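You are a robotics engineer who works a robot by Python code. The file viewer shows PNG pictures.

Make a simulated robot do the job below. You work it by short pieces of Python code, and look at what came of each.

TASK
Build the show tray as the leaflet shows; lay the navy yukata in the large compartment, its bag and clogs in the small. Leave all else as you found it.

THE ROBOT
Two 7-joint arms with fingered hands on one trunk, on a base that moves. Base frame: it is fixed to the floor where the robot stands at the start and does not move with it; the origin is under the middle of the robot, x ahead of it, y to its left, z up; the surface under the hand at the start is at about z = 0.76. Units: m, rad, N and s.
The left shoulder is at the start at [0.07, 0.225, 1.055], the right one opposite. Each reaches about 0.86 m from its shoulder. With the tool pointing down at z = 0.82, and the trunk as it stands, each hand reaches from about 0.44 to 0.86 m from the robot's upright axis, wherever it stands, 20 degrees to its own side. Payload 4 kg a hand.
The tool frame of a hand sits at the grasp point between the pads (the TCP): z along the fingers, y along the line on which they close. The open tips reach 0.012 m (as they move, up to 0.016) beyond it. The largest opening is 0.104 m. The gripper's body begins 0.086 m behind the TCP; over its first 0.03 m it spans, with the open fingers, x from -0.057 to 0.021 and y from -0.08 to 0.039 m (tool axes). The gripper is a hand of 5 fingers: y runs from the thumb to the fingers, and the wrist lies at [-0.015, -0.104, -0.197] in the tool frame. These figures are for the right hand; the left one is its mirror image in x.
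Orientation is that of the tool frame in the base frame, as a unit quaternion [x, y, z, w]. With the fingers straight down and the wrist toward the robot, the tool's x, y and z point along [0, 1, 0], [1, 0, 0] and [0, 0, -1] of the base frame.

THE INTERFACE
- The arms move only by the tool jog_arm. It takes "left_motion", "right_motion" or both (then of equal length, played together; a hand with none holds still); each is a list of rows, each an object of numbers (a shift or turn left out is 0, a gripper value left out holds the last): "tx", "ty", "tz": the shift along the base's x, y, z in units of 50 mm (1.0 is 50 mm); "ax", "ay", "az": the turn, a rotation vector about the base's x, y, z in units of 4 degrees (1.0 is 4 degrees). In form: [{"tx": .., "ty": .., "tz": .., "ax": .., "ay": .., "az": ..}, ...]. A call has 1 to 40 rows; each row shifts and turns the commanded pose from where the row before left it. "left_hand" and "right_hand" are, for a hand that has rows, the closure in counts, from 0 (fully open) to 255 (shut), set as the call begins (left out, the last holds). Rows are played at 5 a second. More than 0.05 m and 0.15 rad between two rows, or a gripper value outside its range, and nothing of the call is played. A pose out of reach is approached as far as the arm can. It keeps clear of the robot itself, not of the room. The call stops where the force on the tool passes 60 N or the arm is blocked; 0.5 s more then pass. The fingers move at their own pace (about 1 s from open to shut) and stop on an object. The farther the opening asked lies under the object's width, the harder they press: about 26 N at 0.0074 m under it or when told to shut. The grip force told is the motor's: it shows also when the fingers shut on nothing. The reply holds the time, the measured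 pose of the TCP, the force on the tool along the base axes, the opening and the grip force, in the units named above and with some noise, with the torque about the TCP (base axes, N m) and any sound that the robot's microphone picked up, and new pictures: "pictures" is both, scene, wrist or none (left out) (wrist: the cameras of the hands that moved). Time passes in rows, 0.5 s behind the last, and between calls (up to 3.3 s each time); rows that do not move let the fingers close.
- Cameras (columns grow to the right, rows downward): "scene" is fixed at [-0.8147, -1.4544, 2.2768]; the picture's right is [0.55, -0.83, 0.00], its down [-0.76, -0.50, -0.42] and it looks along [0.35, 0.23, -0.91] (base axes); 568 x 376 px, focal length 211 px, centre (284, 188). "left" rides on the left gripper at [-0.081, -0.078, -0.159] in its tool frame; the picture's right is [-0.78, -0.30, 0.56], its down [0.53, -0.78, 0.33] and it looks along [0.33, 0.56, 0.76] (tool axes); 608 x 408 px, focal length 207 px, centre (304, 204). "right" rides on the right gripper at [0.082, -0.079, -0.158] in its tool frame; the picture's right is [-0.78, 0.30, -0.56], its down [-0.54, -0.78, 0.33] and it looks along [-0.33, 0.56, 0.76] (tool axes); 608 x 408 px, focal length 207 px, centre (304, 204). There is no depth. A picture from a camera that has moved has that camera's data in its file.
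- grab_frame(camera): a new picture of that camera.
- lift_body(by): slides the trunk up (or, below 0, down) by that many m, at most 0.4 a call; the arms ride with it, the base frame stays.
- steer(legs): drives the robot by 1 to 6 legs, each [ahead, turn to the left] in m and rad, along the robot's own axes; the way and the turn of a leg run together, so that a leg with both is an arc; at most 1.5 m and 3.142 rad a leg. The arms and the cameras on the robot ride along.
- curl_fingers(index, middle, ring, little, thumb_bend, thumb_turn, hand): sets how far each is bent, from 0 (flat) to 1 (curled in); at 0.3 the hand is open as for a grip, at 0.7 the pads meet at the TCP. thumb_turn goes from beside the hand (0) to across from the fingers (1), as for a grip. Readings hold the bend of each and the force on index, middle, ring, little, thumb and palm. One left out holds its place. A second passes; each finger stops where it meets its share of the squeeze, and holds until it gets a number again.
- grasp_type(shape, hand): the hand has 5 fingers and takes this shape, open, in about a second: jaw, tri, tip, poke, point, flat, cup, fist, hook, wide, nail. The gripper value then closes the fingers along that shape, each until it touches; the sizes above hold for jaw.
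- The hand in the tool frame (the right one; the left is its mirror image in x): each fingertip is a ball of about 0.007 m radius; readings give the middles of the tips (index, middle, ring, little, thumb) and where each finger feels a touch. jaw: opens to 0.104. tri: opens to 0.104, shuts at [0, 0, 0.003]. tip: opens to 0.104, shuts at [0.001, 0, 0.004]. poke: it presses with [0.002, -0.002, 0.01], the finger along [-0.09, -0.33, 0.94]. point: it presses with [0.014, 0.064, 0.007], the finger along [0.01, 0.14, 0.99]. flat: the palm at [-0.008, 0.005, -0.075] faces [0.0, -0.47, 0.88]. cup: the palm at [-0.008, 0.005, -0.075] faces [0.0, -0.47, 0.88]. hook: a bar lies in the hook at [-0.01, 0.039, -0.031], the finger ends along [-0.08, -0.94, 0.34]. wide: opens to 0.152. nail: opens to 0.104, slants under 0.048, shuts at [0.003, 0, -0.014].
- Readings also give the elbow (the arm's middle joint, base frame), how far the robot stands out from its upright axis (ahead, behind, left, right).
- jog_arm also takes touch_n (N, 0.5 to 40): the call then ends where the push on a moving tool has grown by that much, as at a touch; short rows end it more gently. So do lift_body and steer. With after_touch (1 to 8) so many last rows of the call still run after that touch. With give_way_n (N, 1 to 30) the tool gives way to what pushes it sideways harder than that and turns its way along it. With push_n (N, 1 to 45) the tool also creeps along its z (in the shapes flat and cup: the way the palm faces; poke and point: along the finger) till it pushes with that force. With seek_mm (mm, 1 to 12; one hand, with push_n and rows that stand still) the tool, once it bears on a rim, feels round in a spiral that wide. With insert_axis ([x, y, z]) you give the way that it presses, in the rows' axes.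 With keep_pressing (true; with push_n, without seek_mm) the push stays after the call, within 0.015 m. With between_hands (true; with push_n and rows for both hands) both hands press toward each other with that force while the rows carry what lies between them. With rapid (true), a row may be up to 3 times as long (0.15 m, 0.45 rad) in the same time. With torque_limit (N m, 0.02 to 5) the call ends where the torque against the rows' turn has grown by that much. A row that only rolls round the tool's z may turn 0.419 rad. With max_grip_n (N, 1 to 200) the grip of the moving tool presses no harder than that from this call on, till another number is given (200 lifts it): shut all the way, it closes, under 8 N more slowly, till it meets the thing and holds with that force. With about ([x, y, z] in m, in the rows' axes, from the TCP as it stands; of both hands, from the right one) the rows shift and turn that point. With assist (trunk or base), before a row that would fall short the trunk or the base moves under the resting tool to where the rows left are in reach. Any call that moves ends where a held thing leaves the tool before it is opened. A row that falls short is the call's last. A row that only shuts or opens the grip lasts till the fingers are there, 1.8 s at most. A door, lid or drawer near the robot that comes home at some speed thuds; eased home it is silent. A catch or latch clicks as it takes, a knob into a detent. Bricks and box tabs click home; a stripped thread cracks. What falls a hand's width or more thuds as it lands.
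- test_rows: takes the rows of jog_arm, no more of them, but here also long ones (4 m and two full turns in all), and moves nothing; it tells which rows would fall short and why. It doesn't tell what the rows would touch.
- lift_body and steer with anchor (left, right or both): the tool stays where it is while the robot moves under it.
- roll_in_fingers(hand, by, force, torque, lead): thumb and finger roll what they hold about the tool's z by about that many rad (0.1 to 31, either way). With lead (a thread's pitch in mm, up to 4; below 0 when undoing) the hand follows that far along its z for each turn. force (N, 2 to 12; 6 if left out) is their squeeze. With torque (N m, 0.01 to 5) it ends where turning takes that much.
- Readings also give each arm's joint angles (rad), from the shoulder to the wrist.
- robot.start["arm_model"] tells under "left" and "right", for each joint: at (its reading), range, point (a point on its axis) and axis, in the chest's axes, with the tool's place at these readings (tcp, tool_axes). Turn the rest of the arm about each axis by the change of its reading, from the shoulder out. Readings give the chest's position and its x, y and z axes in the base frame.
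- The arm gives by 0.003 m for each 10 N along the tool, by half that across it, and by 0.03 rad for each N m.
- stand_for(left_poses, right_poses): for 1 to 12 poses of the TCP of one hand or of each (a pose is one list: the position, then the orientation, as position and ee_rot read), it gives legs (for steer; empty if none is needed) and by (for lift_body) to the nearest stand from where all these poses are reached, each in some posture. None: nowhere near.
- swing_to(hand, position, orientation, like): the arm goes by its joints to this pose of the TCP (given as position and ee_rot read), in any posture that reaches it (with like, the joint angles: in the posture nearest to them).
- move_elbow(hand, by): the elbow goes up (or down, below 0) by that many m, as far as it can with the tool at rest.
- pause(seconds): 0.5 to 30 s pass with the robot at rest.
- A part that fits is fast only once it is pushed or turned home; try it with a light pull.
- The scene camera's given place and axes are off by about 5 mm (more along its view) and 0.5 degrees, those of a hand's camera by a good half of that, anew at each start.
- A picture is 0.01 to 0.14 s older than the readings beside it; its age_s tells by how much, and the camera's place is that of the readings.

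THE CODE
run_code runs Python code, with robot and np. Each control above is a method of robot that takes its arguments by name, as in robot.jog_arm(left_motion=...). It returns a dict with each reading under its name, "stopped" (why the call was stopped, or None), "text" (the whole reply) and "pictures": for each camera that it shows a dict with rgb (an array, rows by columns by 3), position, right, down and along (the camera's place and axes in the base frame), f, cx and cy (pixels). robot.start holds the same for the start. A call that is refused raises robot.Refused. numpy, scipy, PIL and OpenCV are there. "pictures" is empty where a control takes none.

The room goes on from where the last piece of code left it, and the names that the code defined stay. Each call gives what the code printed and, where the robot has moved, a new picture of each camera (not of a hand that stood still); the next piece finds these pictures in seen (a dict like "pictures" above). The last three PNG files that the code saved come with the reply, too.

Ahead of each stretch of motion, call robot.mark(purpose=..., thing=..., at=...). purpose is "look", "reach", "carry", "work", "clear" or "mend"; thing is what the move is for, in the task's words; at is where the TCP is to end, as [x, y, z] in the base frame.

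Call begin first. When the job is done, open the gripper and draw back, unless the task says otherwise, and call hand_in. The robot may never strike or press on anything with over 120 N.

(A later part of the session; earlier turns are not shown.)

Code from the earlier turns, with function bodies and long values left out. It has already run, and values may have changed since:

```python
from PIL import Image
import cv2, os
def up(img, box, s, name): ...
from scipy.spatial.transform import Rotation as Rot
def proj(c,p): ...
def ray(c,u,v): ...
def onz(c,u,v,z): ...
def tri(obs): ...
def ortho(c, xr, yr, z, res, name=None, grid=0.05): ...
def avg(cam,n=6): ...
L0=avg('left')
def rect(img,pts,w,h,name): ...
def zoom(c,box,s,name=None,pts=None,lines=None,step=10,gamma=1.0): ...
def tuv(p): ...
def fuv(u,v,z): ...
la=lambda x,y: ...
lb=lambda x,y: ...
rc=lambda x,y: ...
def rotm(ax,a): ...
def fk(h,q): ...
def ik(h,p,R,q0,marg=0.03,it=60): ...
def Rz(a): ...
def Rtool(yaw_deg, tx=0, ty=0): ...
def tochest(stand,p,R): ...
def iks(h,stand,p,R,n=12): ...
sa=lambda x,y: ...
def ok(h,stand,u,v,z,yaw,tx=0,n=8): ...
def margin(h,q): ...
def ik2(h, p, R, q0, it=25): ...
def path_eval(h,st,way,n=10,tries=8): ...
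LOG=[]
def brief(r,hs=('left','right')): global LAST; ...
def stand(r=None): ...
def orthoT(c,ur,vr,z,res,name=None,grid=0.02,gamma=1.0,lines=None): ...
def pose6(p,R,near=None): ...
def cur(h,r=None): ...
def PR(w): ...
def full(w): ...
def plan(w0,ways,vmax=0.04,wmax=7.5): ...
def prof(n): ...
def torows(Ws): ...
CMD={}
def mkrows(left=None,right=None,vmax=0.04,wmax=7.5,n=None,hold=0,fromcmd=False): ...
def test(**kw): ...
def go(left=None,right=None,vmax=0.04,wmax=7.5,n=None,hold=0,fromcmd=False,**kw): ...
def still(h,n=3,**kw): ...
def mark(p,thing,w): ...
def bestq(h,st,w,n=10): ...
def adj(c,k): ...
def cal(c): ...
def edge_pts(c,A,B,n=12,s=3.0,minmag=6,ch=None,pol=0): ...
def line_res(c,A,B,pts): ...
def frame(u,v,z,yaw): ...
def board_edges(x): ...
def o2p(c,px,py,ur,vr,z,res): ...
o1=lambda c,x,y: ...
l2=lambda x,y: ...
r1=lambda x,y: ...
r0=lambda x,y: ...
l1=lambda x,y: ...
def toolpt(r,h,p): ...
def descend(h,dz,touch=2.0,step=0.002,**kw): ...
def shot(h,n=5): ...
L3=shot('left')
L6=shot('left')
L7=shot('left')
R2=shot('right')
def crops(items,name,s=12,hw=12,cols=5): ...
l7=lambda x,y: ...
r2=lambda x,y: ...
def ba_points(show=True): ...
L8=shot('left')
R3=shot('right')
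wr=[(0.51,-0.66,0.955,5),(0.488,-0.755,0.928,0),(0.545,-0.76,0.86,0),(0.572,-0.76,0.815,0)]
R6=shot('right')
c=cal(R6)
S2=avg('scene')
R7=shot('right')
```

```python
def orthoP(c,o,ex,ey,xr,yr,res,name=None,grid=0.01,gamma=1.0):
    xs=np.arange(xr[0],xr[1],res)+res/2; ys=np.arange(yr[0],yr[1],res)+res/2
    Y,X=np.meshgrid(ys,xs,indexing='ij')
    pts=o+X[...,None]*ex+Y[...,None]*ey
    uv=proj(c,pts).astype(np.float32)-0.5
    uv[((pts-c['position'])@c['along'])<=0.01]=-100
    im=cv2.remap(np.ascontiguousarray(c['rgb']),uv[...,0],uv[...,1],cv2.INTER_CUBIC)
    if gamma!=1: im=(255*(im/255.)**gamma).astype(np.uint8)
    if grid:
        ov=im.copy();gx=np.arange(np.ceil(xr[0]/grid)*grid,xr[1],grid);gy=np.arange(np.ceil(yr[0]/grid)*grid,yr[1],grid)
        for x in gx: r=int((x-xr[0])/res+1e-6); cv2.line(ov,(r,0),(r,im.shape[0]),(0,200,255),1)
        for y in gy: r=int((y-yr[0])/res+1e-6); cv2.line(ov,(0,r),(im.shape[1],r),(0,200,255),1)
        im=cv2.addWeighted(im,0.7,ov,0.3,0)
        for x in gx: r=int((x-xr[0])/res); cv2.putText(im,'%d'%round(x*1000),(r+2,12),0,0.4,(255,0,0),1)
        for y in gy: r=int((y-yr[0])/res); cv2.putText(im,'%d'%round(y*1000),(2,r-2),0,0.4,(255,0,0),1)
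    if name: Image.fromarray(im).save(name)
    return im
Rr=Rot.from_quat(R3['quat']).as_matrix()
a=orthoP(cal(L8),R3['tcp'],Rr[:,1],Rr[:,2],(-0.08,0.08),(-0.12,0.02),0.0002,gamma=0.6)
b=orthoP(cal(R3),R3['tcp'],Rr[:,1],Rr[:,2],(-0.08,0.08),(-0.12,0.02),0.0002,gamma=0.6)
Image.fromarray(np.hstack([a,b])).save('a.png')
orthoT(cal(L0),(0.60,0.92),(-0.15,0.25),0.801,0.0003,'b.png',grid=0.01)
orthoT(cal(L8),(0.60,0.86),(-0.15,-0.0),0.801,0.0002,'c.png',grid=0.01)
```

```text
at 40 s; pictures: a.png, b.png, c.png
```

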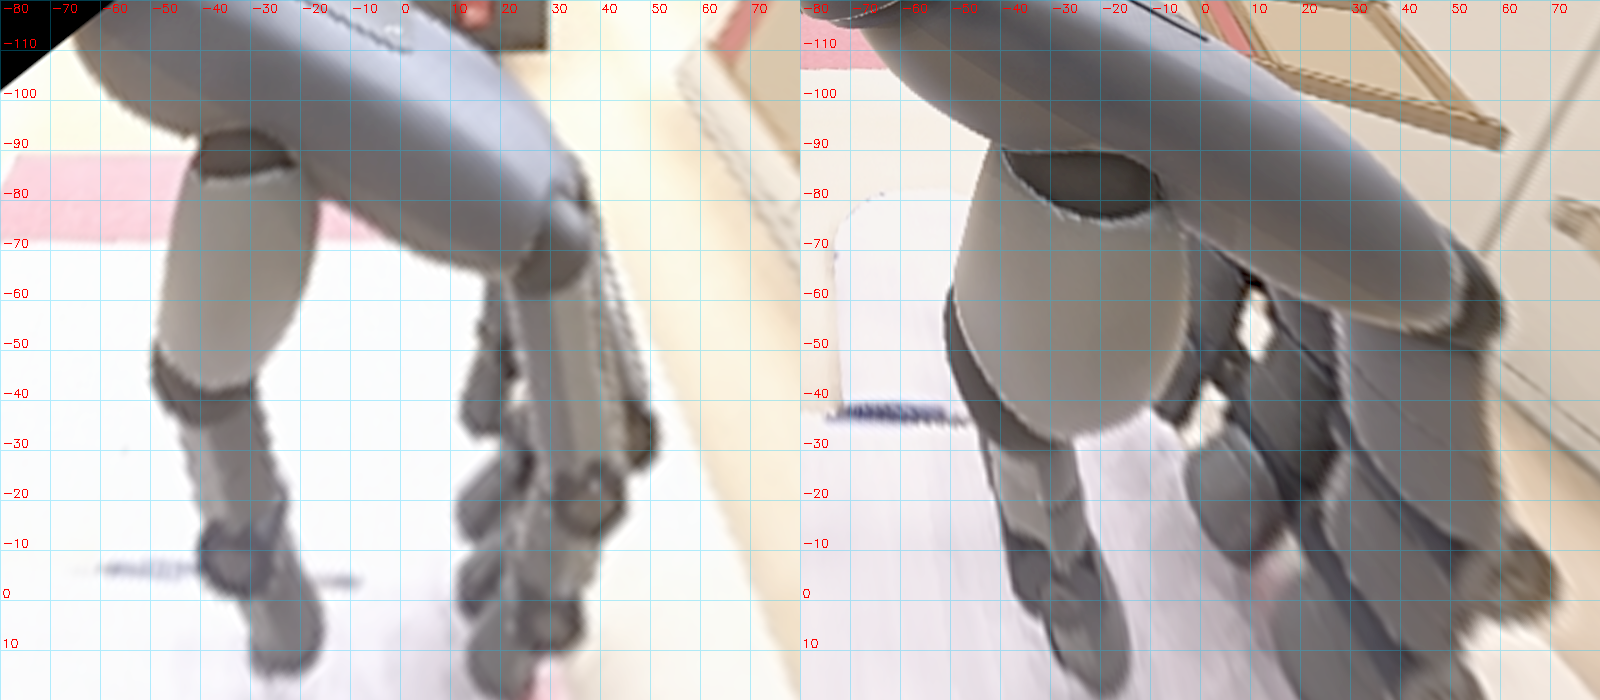

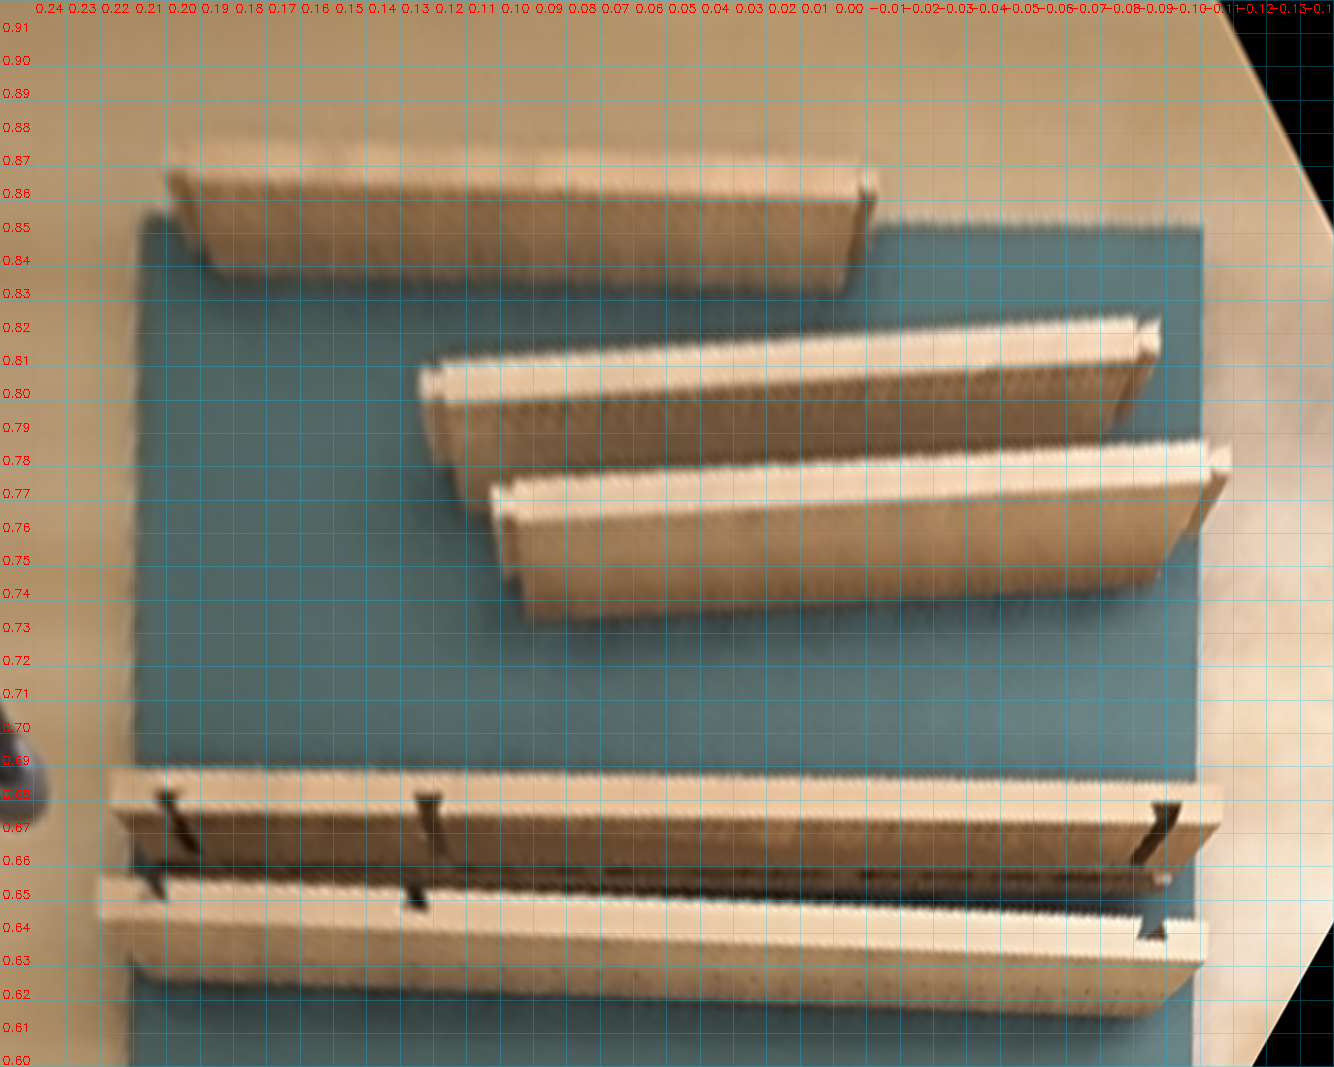

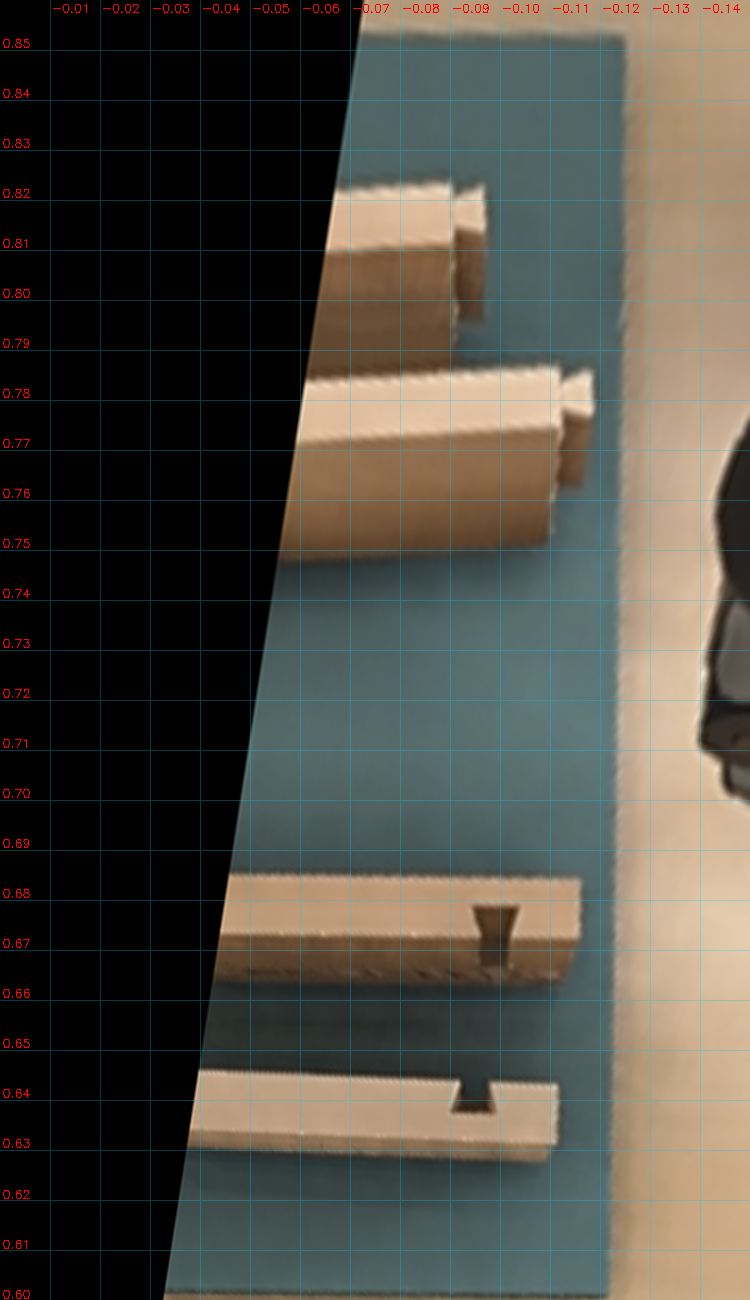

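```python
def track(h,st,q,ways,w0,verbose=False):
    f,L=plan(w0,ways);n=int(L)+2;qs=[];worst=0
    for t in np.linspace(0,1,n):
        q,e=ik2(h,*tochest(st,*PR(f(t))),q);qs.append(q);worst=max(worst,e)
    qs=np.array(qs);mg=np.array([margin(h,q) for q in qs])
    return qs,mg.min(0),worst
def elbowz(h,st,q): return fk(h,q)[2][3][2]+st[3]
st=stand();q0=np.array(LAST['left_joint angles']);w0=cur('left')
seqs=[[(0.681,0.05,0.86,0),(0.681,0.05,0.795,0)],[(0.681,0.05,0.86,0),(0.56,-0.2,0.86,-90),(0.47,-0.457,0.84,-180),(0.47,-0.457,0.787,-180)],
      [(0.47,-0.457,0.85,-180),(0.644,0.055,0.85,-180),(0.644,0.055,0.788,-180)],[(0.644,0.055,0.86,-180),(0.56,-0.2,0.86,-90),(0.715,-0.457,0.85,0),(0.715,-0.457,0.783,0)],
      [(0.715,-0.457,0.86,0),(0.776,-0.008,0.86,0),(0.776,-0.008,0.794,0)],[(0.776,-0.008,0.87,0),(0.593,-0.607,0.85,-90),(0.593,-0.607,0.785,-90)],
      [(0.593,-0.607,0.87,-90),(0.885,0.095,0.86,0),(0.885,0.095,0.78,0)]]
for z in (1.055,1.10,1.15,1.2):
    s=st[:3]+(z,);q=q0;w=w0.copy();w[2]+=z-1.055;print('z',z)
    for ways in seqs:
        qs,mg,e=track('left',s,q,ways,w);q=qs[-1];w=full(np.array(ways[-1],float))
        print('  ',mg.round(2),round(e,4),q.round(2),'elbow z',round(min(elbowz('left',s,x) for x in qs),2))
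```

```text
z 1.055
   [1.57 0.5  1.48 0.33 1.16 0.71 1.66] 0.0001 [ 0.62  1.95 -1.09  2.16  0.86 -0.73  1.34] elbow z 0.97
   [1.57 0.51 1.1  0.2  0.84 0.39 1.45] 0.0002 [ 1.36  0.24 -1.46  1.28  2.01 -1.55 -1.55] elbow z 0.95
   [0.93 0.64 0.44 0.73 0.64 0.03 0.48] 0.0002 [ 1.85  1.42 -2.11  1.5   2.   -1.84 -2.52] elbow z 0.99
   [0.66 0.72 0.16 0.25 0.63 0.03 0.49] 0.0002 [ 1.55  0.32 -1.79  1.28  0.96 -1.37  1.67] elbow z 1.05
   [1.2  0.72 0.75 0.59 1.81 0.54 1.33] 0.0 [ 1.61  1.56 -1.81  1.86  0.94 -1.01  1.09] elbow z 1.05
   [1.27 0.52 0.77 0.52 1.31 0.81 1.91] 0.0001 [ 1.41  0.12 -1.53  0.99  1.53 -0.87 -0.17] elbow z 1.0
   [1.39 0.52 0.97 0.73 1.29 0.98 2.46] 0.0 [ 1.37  1.43 -1.59  1.24  1.3  -0.77  0.53] elbow z 1.0
z 1.1
   [1.54 0.55 1.39 0.34 1.17 0.71 1.53] 0.0001 [ 0.58  1.87 -1.17  2.12  0.68 -0.7   1.47] elbow z 1.01
   [1.61 0.57 1.12 0.21 0.93 0.41 1.4 ] 0.0002 [ 1.27  0.22 -1.45  1.23  1.92 -1.54 -1.6 ] elbow z 0.96
   [1.27 0.62 0.62 0.75 0.73 0.11 0.44] 0.0001 [ 1.59  1.39 -1.95  1.45  1.98 -1.75 -2.56] elbow z 1.01
   [1.22 0.71 0.63 0.26 0.67 0.08 0.44] 0.0001 [ 1.42  0.31 -1.71  1.24  0.83 -1.36  1.66] elbow z 1.05
   [1.36 0.71 0.79 0.6  1.9  0.54 1.34] 0.0 [ 1.44  1.52 -1.78  1.82  0.85 -0.9   1.19] elbow z 1.05
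   [1.44 0.5  0.8  0.53 1.36 0.92 1.82] 0.0001 [ 1.33  0.1  -1.52  0.94  1.49 -0.82 -0.21] elbow z 1.02
   [1.48 0.5  0.99 0.73 1.34 1.06 2.42] 0.0 [ 1.24  1.39 -1.57  1.19  1.3  -0.66  0.56] elbow z 1.02
z 1.15
   [1.53 0.59 1.31 0.35 1.17 0.71 1.4 ] 0.0001 [ 0.56  1.77 -1.26  2.05  0.49 -0.68  1.61] elbow z 1.06
   [1.47 0.59 1.14 0.25 1.02 0.43 1.33] 0.0002 [ 1.17  0.19 -1.43  1.16  1.83 -1.52 -1.67] elbow z 0.99
   [1.48 0.59 0.72 0.79 0.81 0.22 0.39] 0.0001 [ 1.37  1.34 -1.85  1.38  1.96 -1.65 -2.61] elbow z 1.03
   [1.45 0.68 0.73 0.3  0.7  0.19 0.39] 0.0002 [ 1.27  0.28 -1.6   1.16  0.68 -1.33  1.63] elbow z 1.05
   [1.56 0.68 0.87 0.63 2.   0.55 1.37] 0.0 [ 1.23  1.47 -1.7   1.75  0.74 -0.81  1.3 ] elbow z 1.05
   [1.6  0.46 0.88 0.56 1.39 1.02 1.7 ] 0.0001 [ 1.24  0.05 -1.5   0.84  1.47 -0.76 -0.3 ] elbow z 1.04
   [1.58 0.46 1.02 0.76 1.39 1.13 2.37] 0.0001 [ 1.1   1.33 -1.54  1.11  1.3  -0.55  0.58] elbow z 1.04
z 1.2
   [1.52 0.63 1.24 0.37 1.17 0.71 1.27] 0.0001 [ 0.53  1.66 -1.33  1.96  0.33 -0.66  1.73] elbow z 1.11
   [1.54 0.55 1.13 0.32 1.08 0.47 1.24] 0.0001 [ 1.09  0.15 -1.44  1.04  1.77 -1.48 -1.76] elbow z 1.04
   [1.67 0.55 0.81 0.85 0.88 0.32 0.34] 0.0001 [ 1.17  1.27 -1.75  1.28  1.95 -1.56 -2.67] elbow z 1.05
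   [1.66 0.63 0.82 0.37 0.72 0.3  0.34] 0.0002 [ 1.12  0.23 -1.48  1.04  0.53 -1.28  1.58] elbow z 1.06
   [1.74 0.63 1.01 0.69 2.11 0.57 1.42] 0.0 [ 0.98  1.39 -1.56  1.66  0.63 -0.73  1.4 ] elbow z 1.06
   [1.7  0.39 1.01 0.61 1.38 1.08 1.61] 0.0001 [ 1.15 -0.01 -1.46  0.68  1.48 -0.71 -0.44] elbow z 1.07
   [1.68 0.39 1.03 0.64 1.38 1.2  2.32] 0.0001 [ 0.96  1.24 -1.49  0.99  1.32 -0.45  0.56] elbow z 1.07
at 40 s; pictures: none, as the robot has not moved
```

```python
mark('clear','navy yukata',(0.59,-0.742,0.887))
r=still('right',2,right_hand=190,max_grip_n=200)
r=robot.lift_body(by=0.11);brief(r);CMD.clear()
R8=shot('right');orthoT(cal(R8),(0.39,0.72),(-0.90,-0.55),0.762,0.0003,'a.png',grid=0.02,gamma=1.2)
test(left=[(0.681,0.05,0.86,0),(0.681,0.05,0.795,0)])
```

```text
t 41.1 stopped: None
  right uvz [ 0.5894 -0.7422  0.7765] yaw -7.0 zax [ 0.003  0.    -1.   ] F [-0.7  0.6 -0.1] M [-0.   -0.03  0.  ] gap 0.0256 grip 0.1 ff [0.0, 0.6, 0.0, 0.0, 0.0, 0.0]
  > right_touch: [-, [-0.0113, 0.051, -0.0225], -, -, -]
  > right joints allow a turn about the tool's z of: [1.745, -0.698]
t 43.0 stopped: None
  left uvz [ 0.691  -0.1752  0.9536] yaw -89.9 zax [ 0.002 -0.002 -1.   ] F [-0.3  0.1 -0.7] M [0.01 0.01 0.02] gap 0.0411 grip 0.1 ff [0.1, 0.0, 0.0, 0.0, 0.0, 0.1]
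  right uvz [ 0.59   -0.7421  0.8865] yaw -7.0 zax [ 0.001  0.001 -1.   ] F [-0.1  0.2 -0.2] M [0.03 0.02 0.02] gap 0.0256 grip 0.0 ff [0.0, 0.0, 0.1, 0.1, 0.0, 0.1]
17 rows: every row is in reach
left fingertips at the last pose, as now bent (base frame): [[0.702, -0.105, 0.792], [0.707, -0.089, 0.792], [0.675, -0.065, 0.852], [0.676, -0.054, 0.858], [0.648, -0.085, 0.793]]
at 43 s; pictures: scene, right, left, a.png
```

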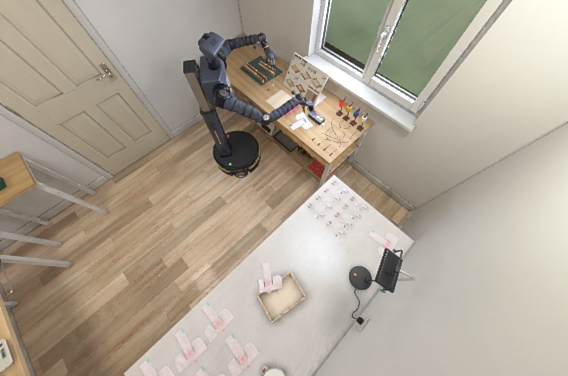

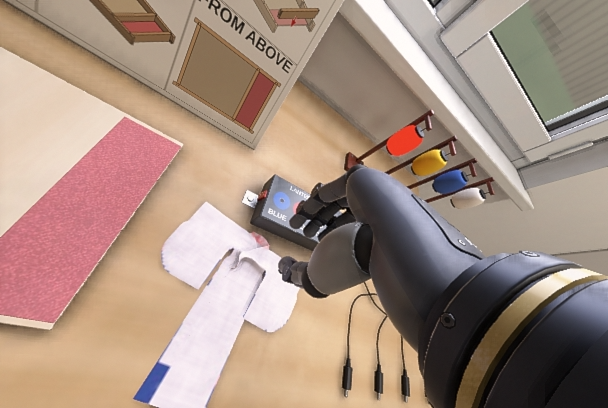

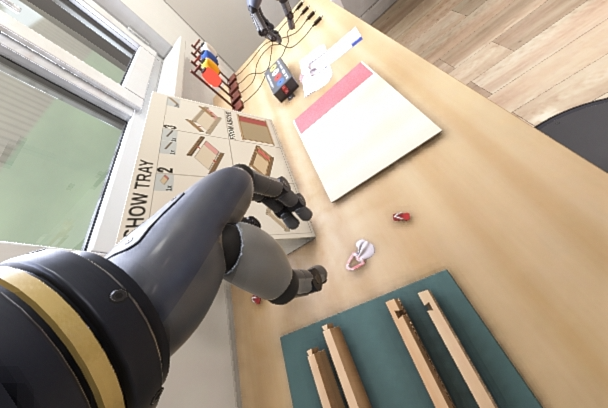

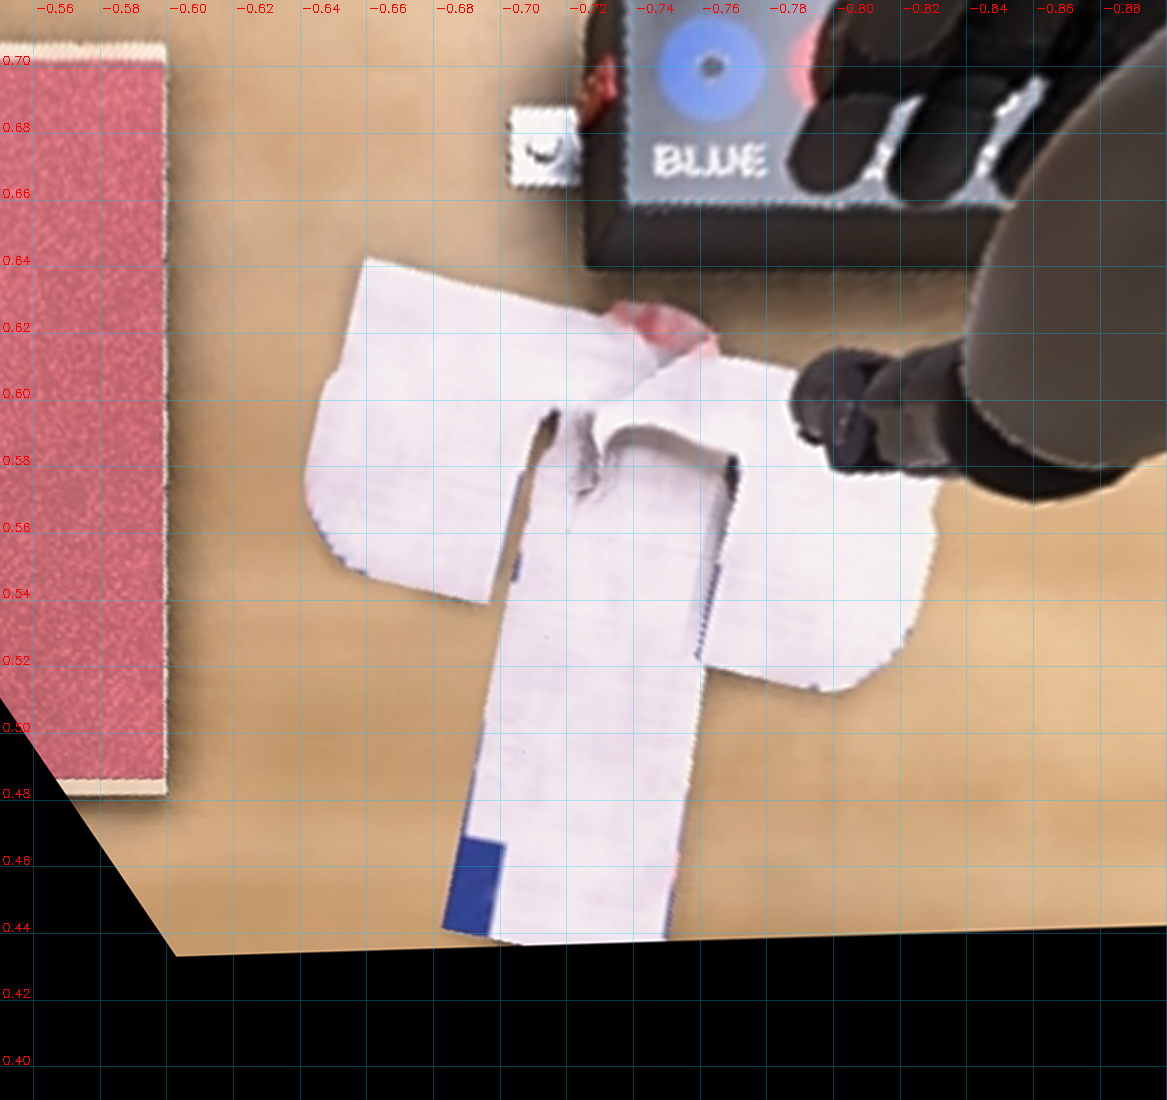

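```python
L11=shot('left')
mark('reach','long side of the show tray',(0.681,0.05,0.7945))
r=go(left=[(0.683,0.0,0.88,-20),(0.681,0.0505,0.822,-0.8)],left_hand=203)
print(r['left_fingertips'],r['left_joint angles'])
L12=shot('left')
orthoT(cal(L12),(0.61,0.90),(-0.14,0.12),0.801,0.00022,'a.png',grid=0.01)
```

```text
t 46.4 stopped: None
  left uvz [0.6811 0.0495 0.8227] yaw -0.7 zax [ 0.003  0.    -1.   ] F [ 0.  -0.2 -0.3] M [ 0.02 -0.01  0.02] gap 0.0196 grip 0.0 ff [0.1, 0.0, 0.1, 0.0, 0.0, 0.0]
  > left joints allow a turn about the tool's z of: [5.934, -2.094]
[[-0.0088, 0.0171, 0.0035], [0.0085, 0.0185, 0.0038], [0.025, -0.0068, -0.0549], [0.0358, -0.0082, -0.0608], [0.0004, -0.0198, 0.003]] [0.52, 1.806, -1.199, 2.077, 0.531, -0.667, 1.578]
at 46 s; pictures: scene, left, a.png
```

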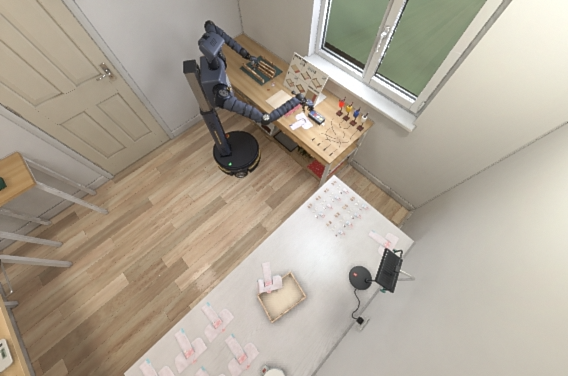

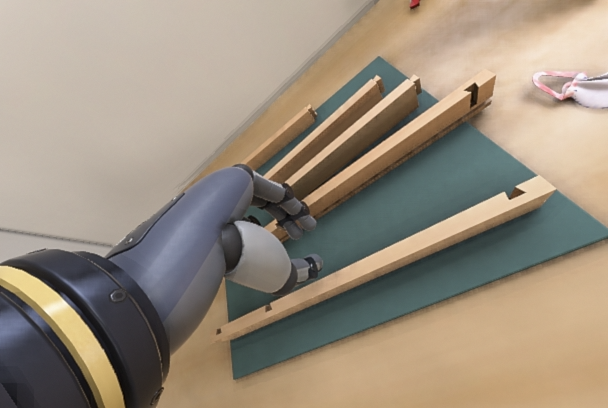

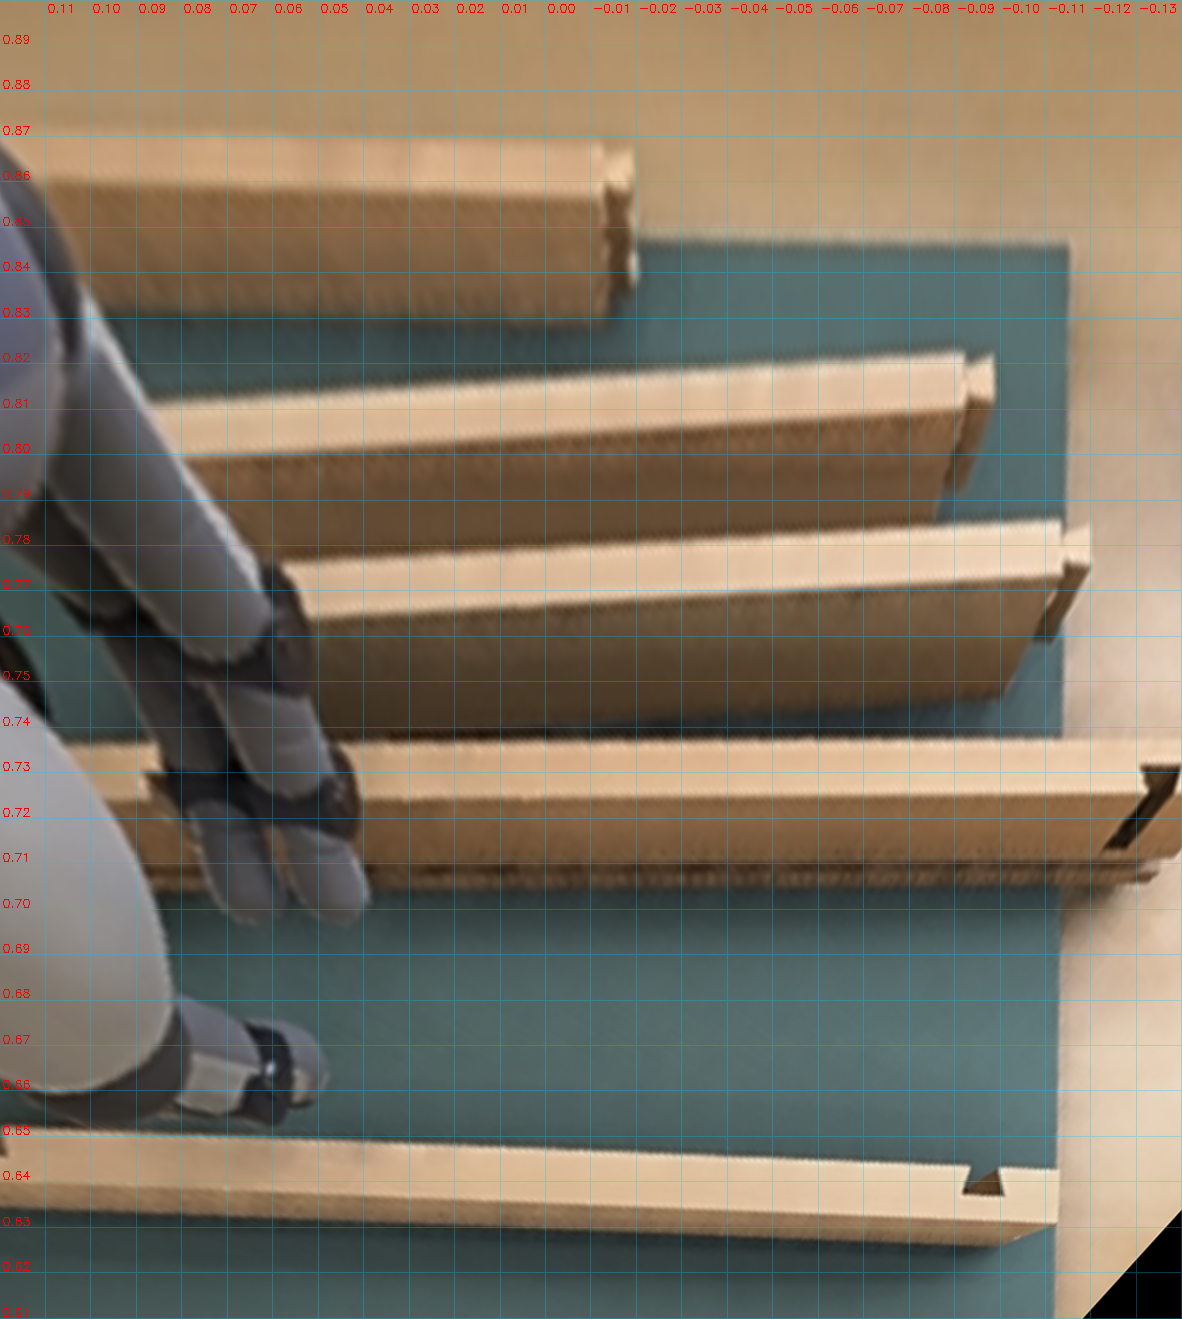

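```python
print(LOG[-1])
a=orthoT(cal(L12),(0.60,0.92),(-0.22,0.26),0.801,0.0004,None,grid=0.02)
b=orthoT(cal(L11),(0.60,0.92),(-0.22,0.26),0.801,0.0004,None,grid=0.02)
Image.fromarray(np.vstack([a,b])).save('a.png')
S3=avg('scene');zoom(S3,(225,40,345,140),10,'b.png')
zoom(L12,(400,55,570,215),7,'c.png')
```

```text
time: 46.4
left_position: [0.6768, -0.0908, 0.8227]
left_ee_rot: [0.78, 0.626, 0.001, 0.001]
left_wrist_force: [0.0, -0.2, -0.3]
left_moment: [0.02, -0.01, 0.02]
left_finger_gap: 0.0196
left_gripper_force: 0.0
left_shape: tri
left_bend: [0.62, 0.62, 0.95, 0.96, 0.62, 1.0]
left_finger forces: [0.1, 0.0, 0.1, 0.0, 0.0, 0.0]
left_fingertips: [[-0.0088, 0.0171, 0.0035], [0.0085, 0.0185, 0.0038], [0.025, -0.0068, -0.0549], [0.0358, -0.0082, -0.0608], [0.0004, -0.0198, 0.003]]
left_joint angles: [0.52, 1.806, -1.199, 2.077, 0.531, -0.667, 1.578]
left_elbow: [0.4606, 0.1593, 1.2186]
right_position: [0.4259, -0.8467, 0.8875]
right_ee_rot: [0.813, 0.582, 0.001, 0.001]
right_wrist_force: [0.5, -0.5, 0.1]
right_moment: [0.0, 0.0, -0.02]
right_finger_gap: 0.0256
right_gripper_force: 0.1
right_shape: jaw
right_bend: [0.6, 0.6, 0.6, 0.6, 0.6, 1.0]
right_finger forces: [0.1, 0.1, 0.0, 0.1, 0.0, 0.1]
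right_fingertips: [[0.0066, 0.0203, 0.0039], [-0.0112, 0.0198, 0.0041], [-0.0273, 0.0205, -0.0003], [-0.0426, 0.0243, -0.0127], [-0.0003, -0.0224, 0.0028]]
right_joint angles: [1.154, 0.494, -0.981, 1.079, 1.07, -1.063, -0.005]
right_elbow: [0.0351, -0.7074, 1.0473]
left joints allow a turn about the tool's z of: [5.934, -2.094]
trunk travel left (down, up): [-0.658, 0.282]
robot x, y, heading: [0.0426, -0.206, -0.775]
stands out: [0.786, 0.27, 0.614, 0.446]
chest position: [0.043, -0.2053, 1.1622]
chest axes: [[0.7171, -0.6969, -0.0002], [0.6969, 0.7171, -0.0001], [0.0002, 0.0, 1.0]]
at 46 s; pictures: a.png, b.png, c.png
```

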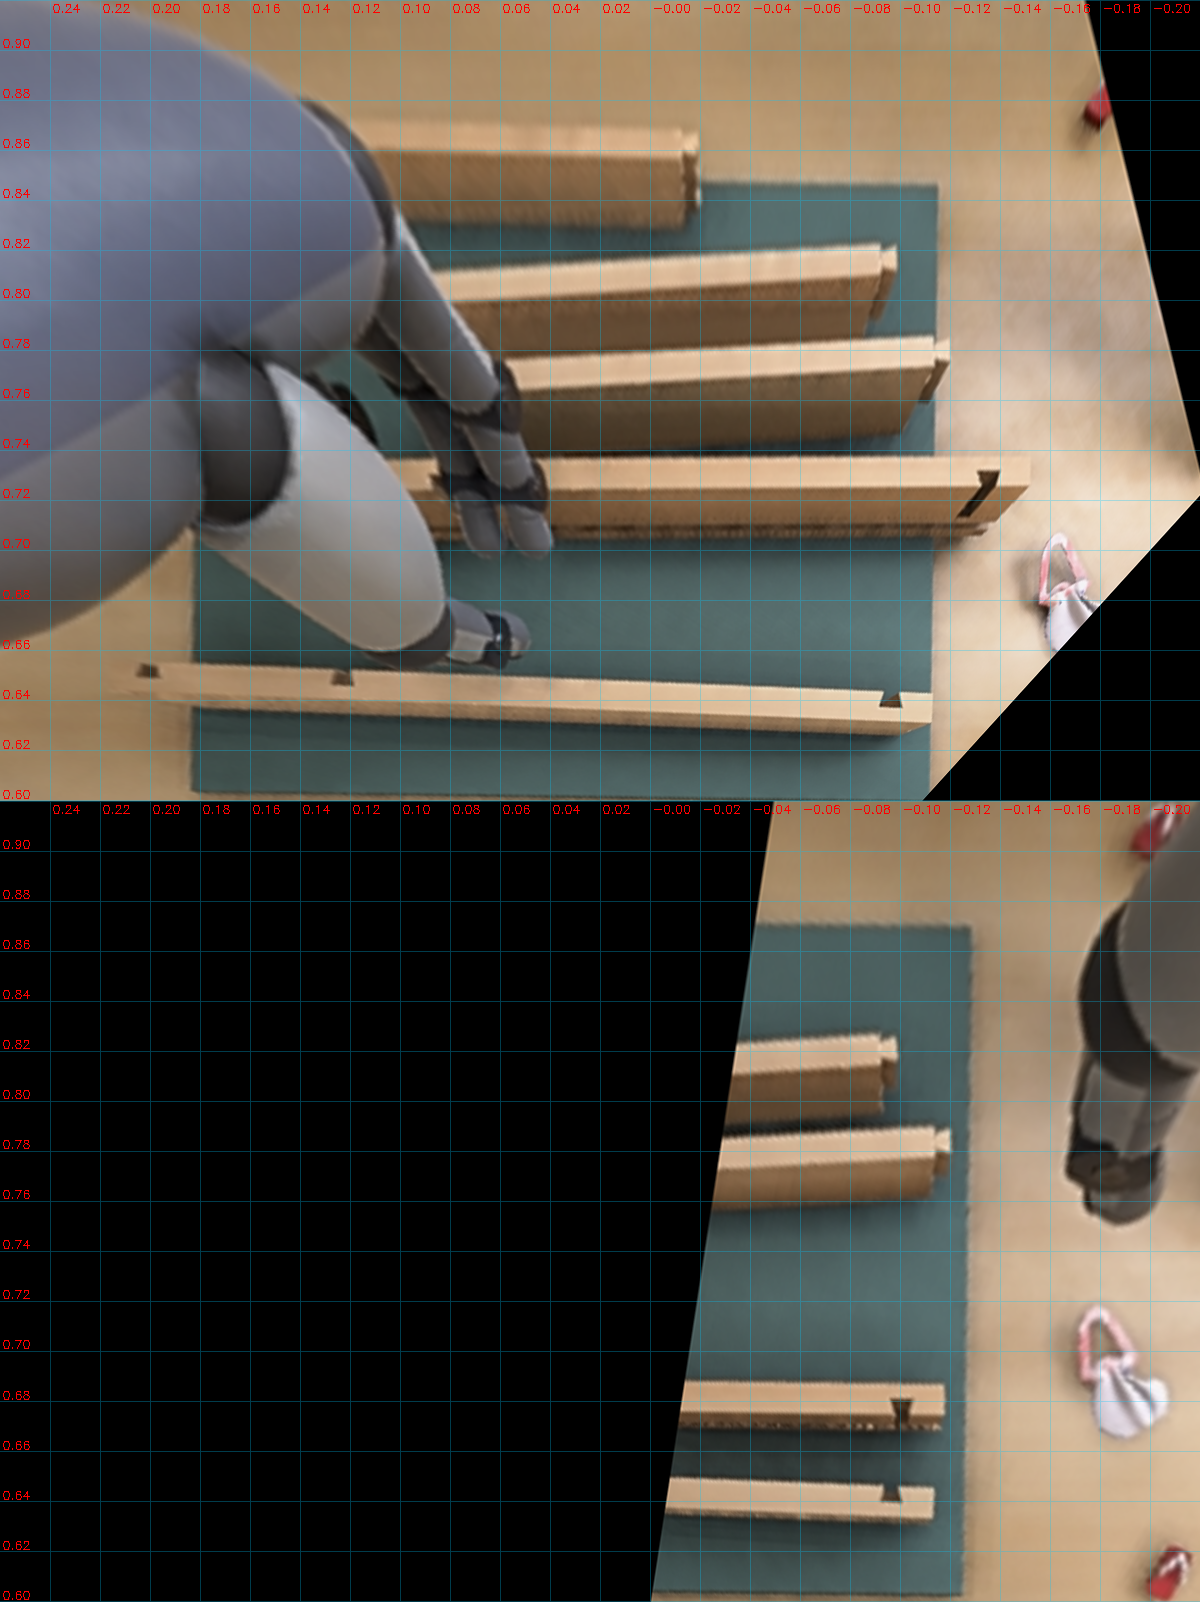

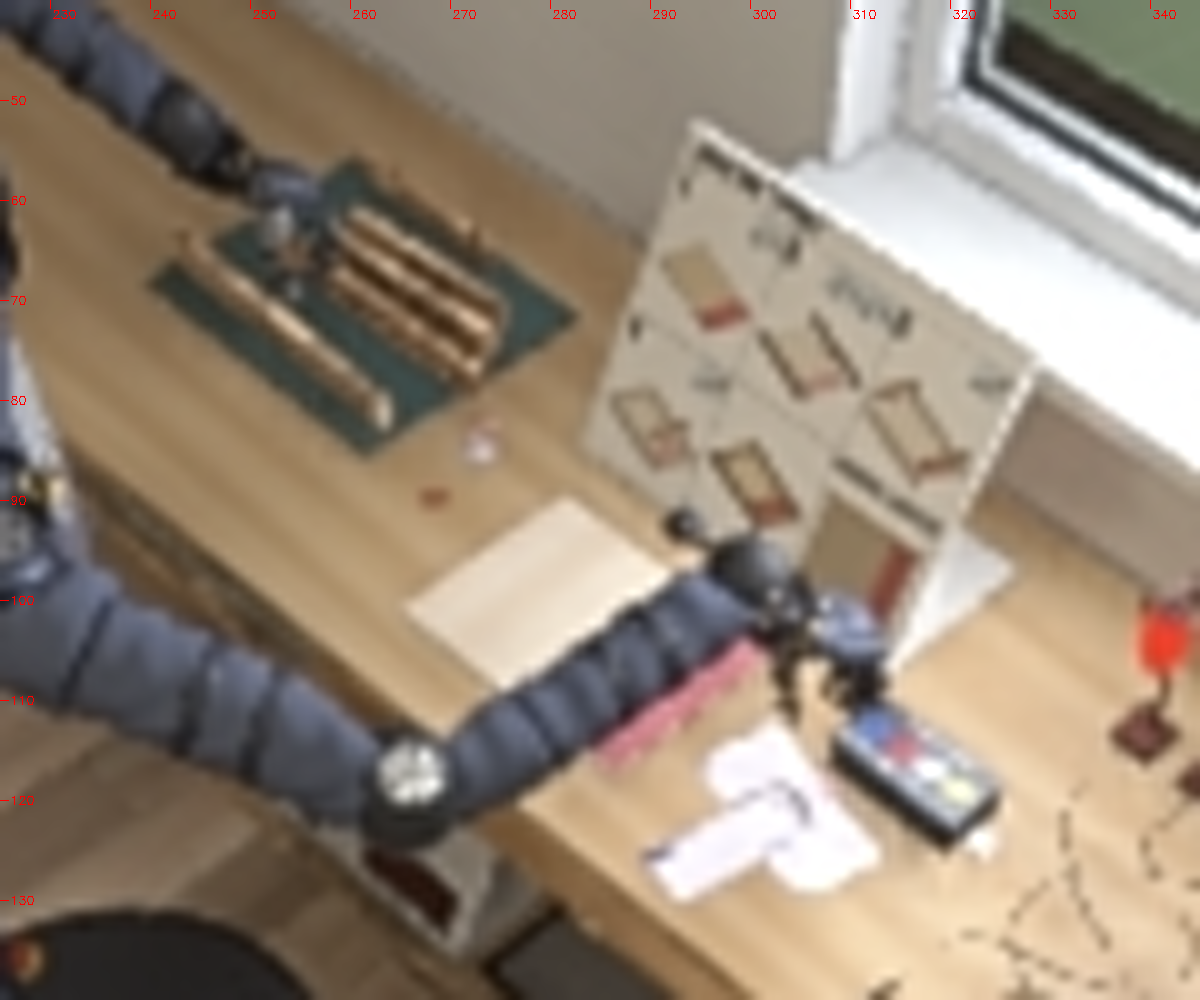

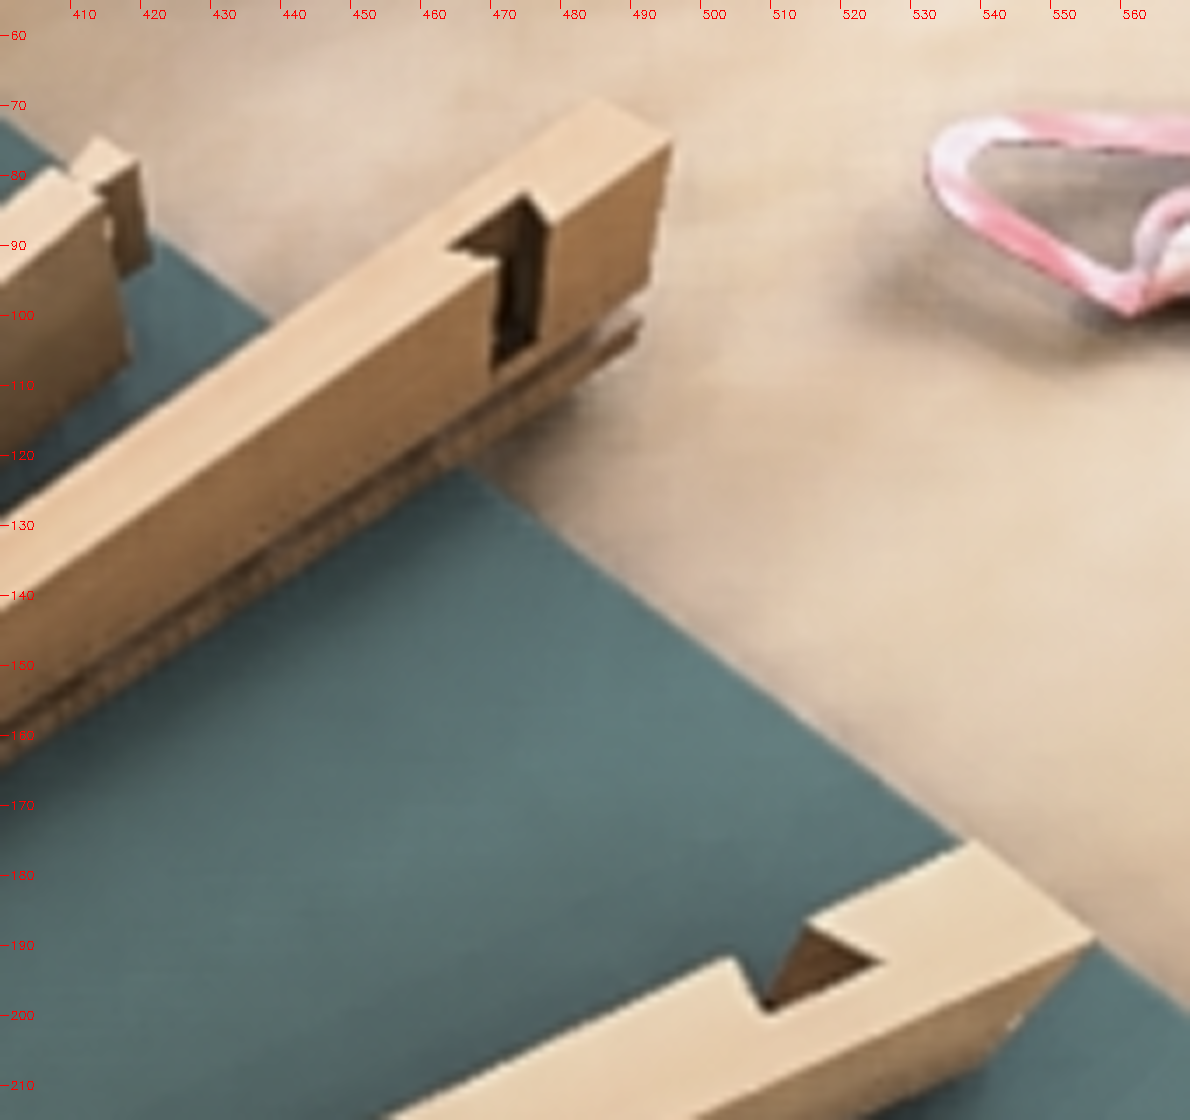

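```python
mark('reach','long side of the show tray',(0.731,0.0155,0.7905))
r=go(left=[(0.715,0.027,0.824,0),(0.731,0.0155,0.817,0.2)],vmax=0.025)
L13=shot('left')
tips=[toolpt(LAST,'left',p) for p in np.array(LAST['left_fingertips'])[[0,1,4]]]
orthoT(cal(L13),(0.68,0.80),(-0.17,0.07),0.801,0.00018,'a.png',grid=0.01,lines=[(tuv(p)+[0.007*np.cos(a),0.007*np.sin(a),0],tuv(p)+[0.007*np.cos(a+.4),0.007*np.sin(a+.4),0]) for p in tips for a in np.arange(0,6.3,.4)])
```

```text
t 47.9 stopped: None
  left uvz [0.7311 0.0171 0.8172] yaw 0.0 zax [-0.004 -0.002 -1.   ] F [ 0.  -0.5  0.1] M [ 0.03  0.03 -0.01] gap 0.0196 grip 0.0 ff [0.0, 0.0, 0.1, 0.0, 0.0, 0.1]
  > left joints allow a turn about the tool's z of: [0.349, -2.269]
at 48 s; pictures: scene, left, a.png
```

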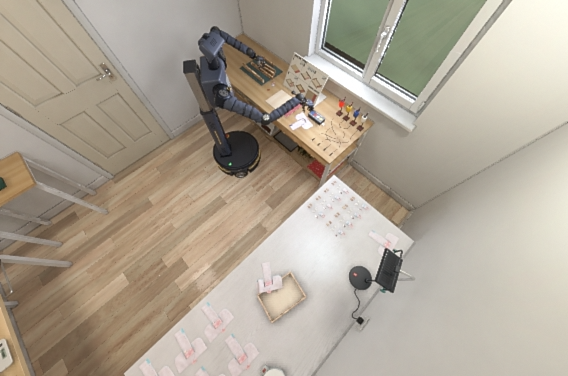

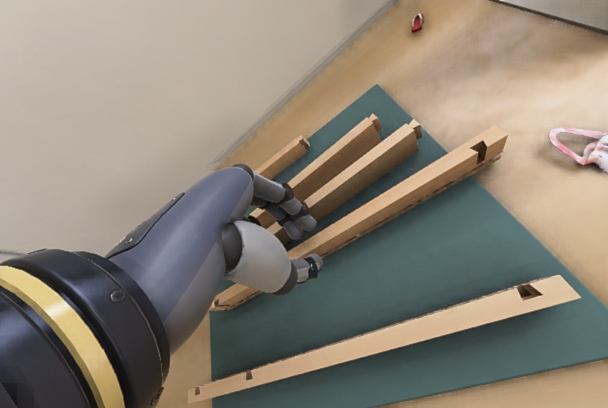

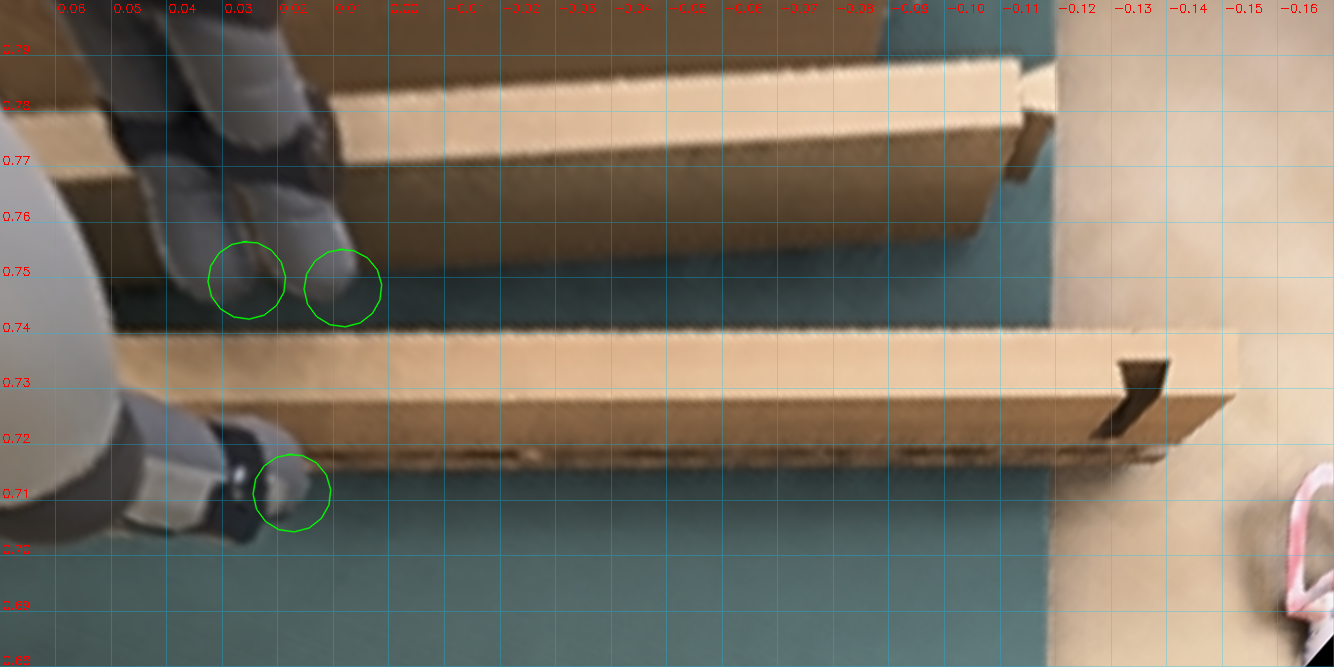

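```python
for n,c in dict(L3=L3,L6=L6,L7=L7,L8=L8,L11=L11,L12=L12,L13=L13,R2=R2,R3=R3,R8=R8).items():
    Rm=Rot.from_quat(c['quat']).as_matrix()
    print(n,Rm.T@(c['position']-c['tcp']),Rm.T@c['along'],Rm.T@c['right'],c['age_s'])
print(seen['left']['position'],L13['position'],seen['left']['along'],L13['along'])
d=np.abs(seen['left']['rgb'].astype(int)-L13['rgb']).mean(2);print(d.mean())
g=lambda c:cv2.cvtColor(c['rgb'],cv2.COLOR_RGB2GRAY).astype(np.float32)[60:330,330:600]
print(cv2.phaseCorrelate(g(seen['left']),g(L13)))
for h in ('left',):
    t,Rm,_,_=fk(h,np.array(LAST[h+'_joint angles']));Rc=np.array(LAST['chest axes']).T
    print(Rc@t+LAST['chest position'],LAST[h+'_position'])
```

```text
L3 [-0.0815 -0.0781 -0.1592] [0.3356 0.5552 0.761 ] [-0.7758 -0.2951  0.5576] 0.048
L6 [-0.0806 -0.0777 -0.1611] [0.3356 0.5537 0.7621] [-0.7763 -0.2957  0.5566] 0.036
L7 [-0.0811 -0.0791 -0.1595] [0.335  0.5552 0.7614] [-0.7761 -0.2956  0.557 ] 0.015
L8 [-0.0797 -0.0796 -0.1597] [0.3309 0.5542 0.7637] [-0.7778 -0.2982  0.5533] 0.016
L11 [-0.0805 -0.0784 -0.1592] [0.3345 0.5557 0.7611] [-0.7751 -0.2971  0.5576] 0.02
L12 [-0.0803 -0.0802 -0.1577] [0.3299 0.5567 0.7625] [-0.7768 -0.299   0.5543] 0.036
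L13 [-0.0805 -0.0791 -0.1602] [0.3333 0.5561 0.7614] [-0.7763 -0.2966  0.5563] 0.015
R2 [ 0.0827 -0.0771 -0.1594] [-0.3338  0.5552  0.7617] [-0.7777  0.2945 -0.5554] 0.048
R3 [ 0.0811 -0.0785 -0.1588] [-0.3347  0.5556  0.761 ] [-0.7772  0.2938 -0.5564] 0.049
R8 [ 0.0817 -0.0767 -0.1584] [-0.3331  0.5553  0.7621] [-0.7769  0.2964 -0.5555] 0.02
[ 0.6259 -0.1953  0.9779] [ 0.6259 -0.1953  0.9779] [ 0.609   0.2121 -0.7643] [ 0.609   0.2121 -0.7643]
6.043078936618507
((-0.019081336980292463, 0.020763345463421956), 1.0072329397947208)
[ 0.718  -0.1335  0.8175] [0.7191, -0.1328, 0.8172]
at 48 s; pictures: none, as the robot has not moved
```

```python
from matplotlib.path import Path as MPath
```

```text
Traceback (most recent call last):
  File "code41", line 2, in <module>
    from matplotlib.path import Path as MPath
ModuleNotFoundError: No module named 'matplotlib'
at 48 s; pictures: none, as the robot has not moved
```

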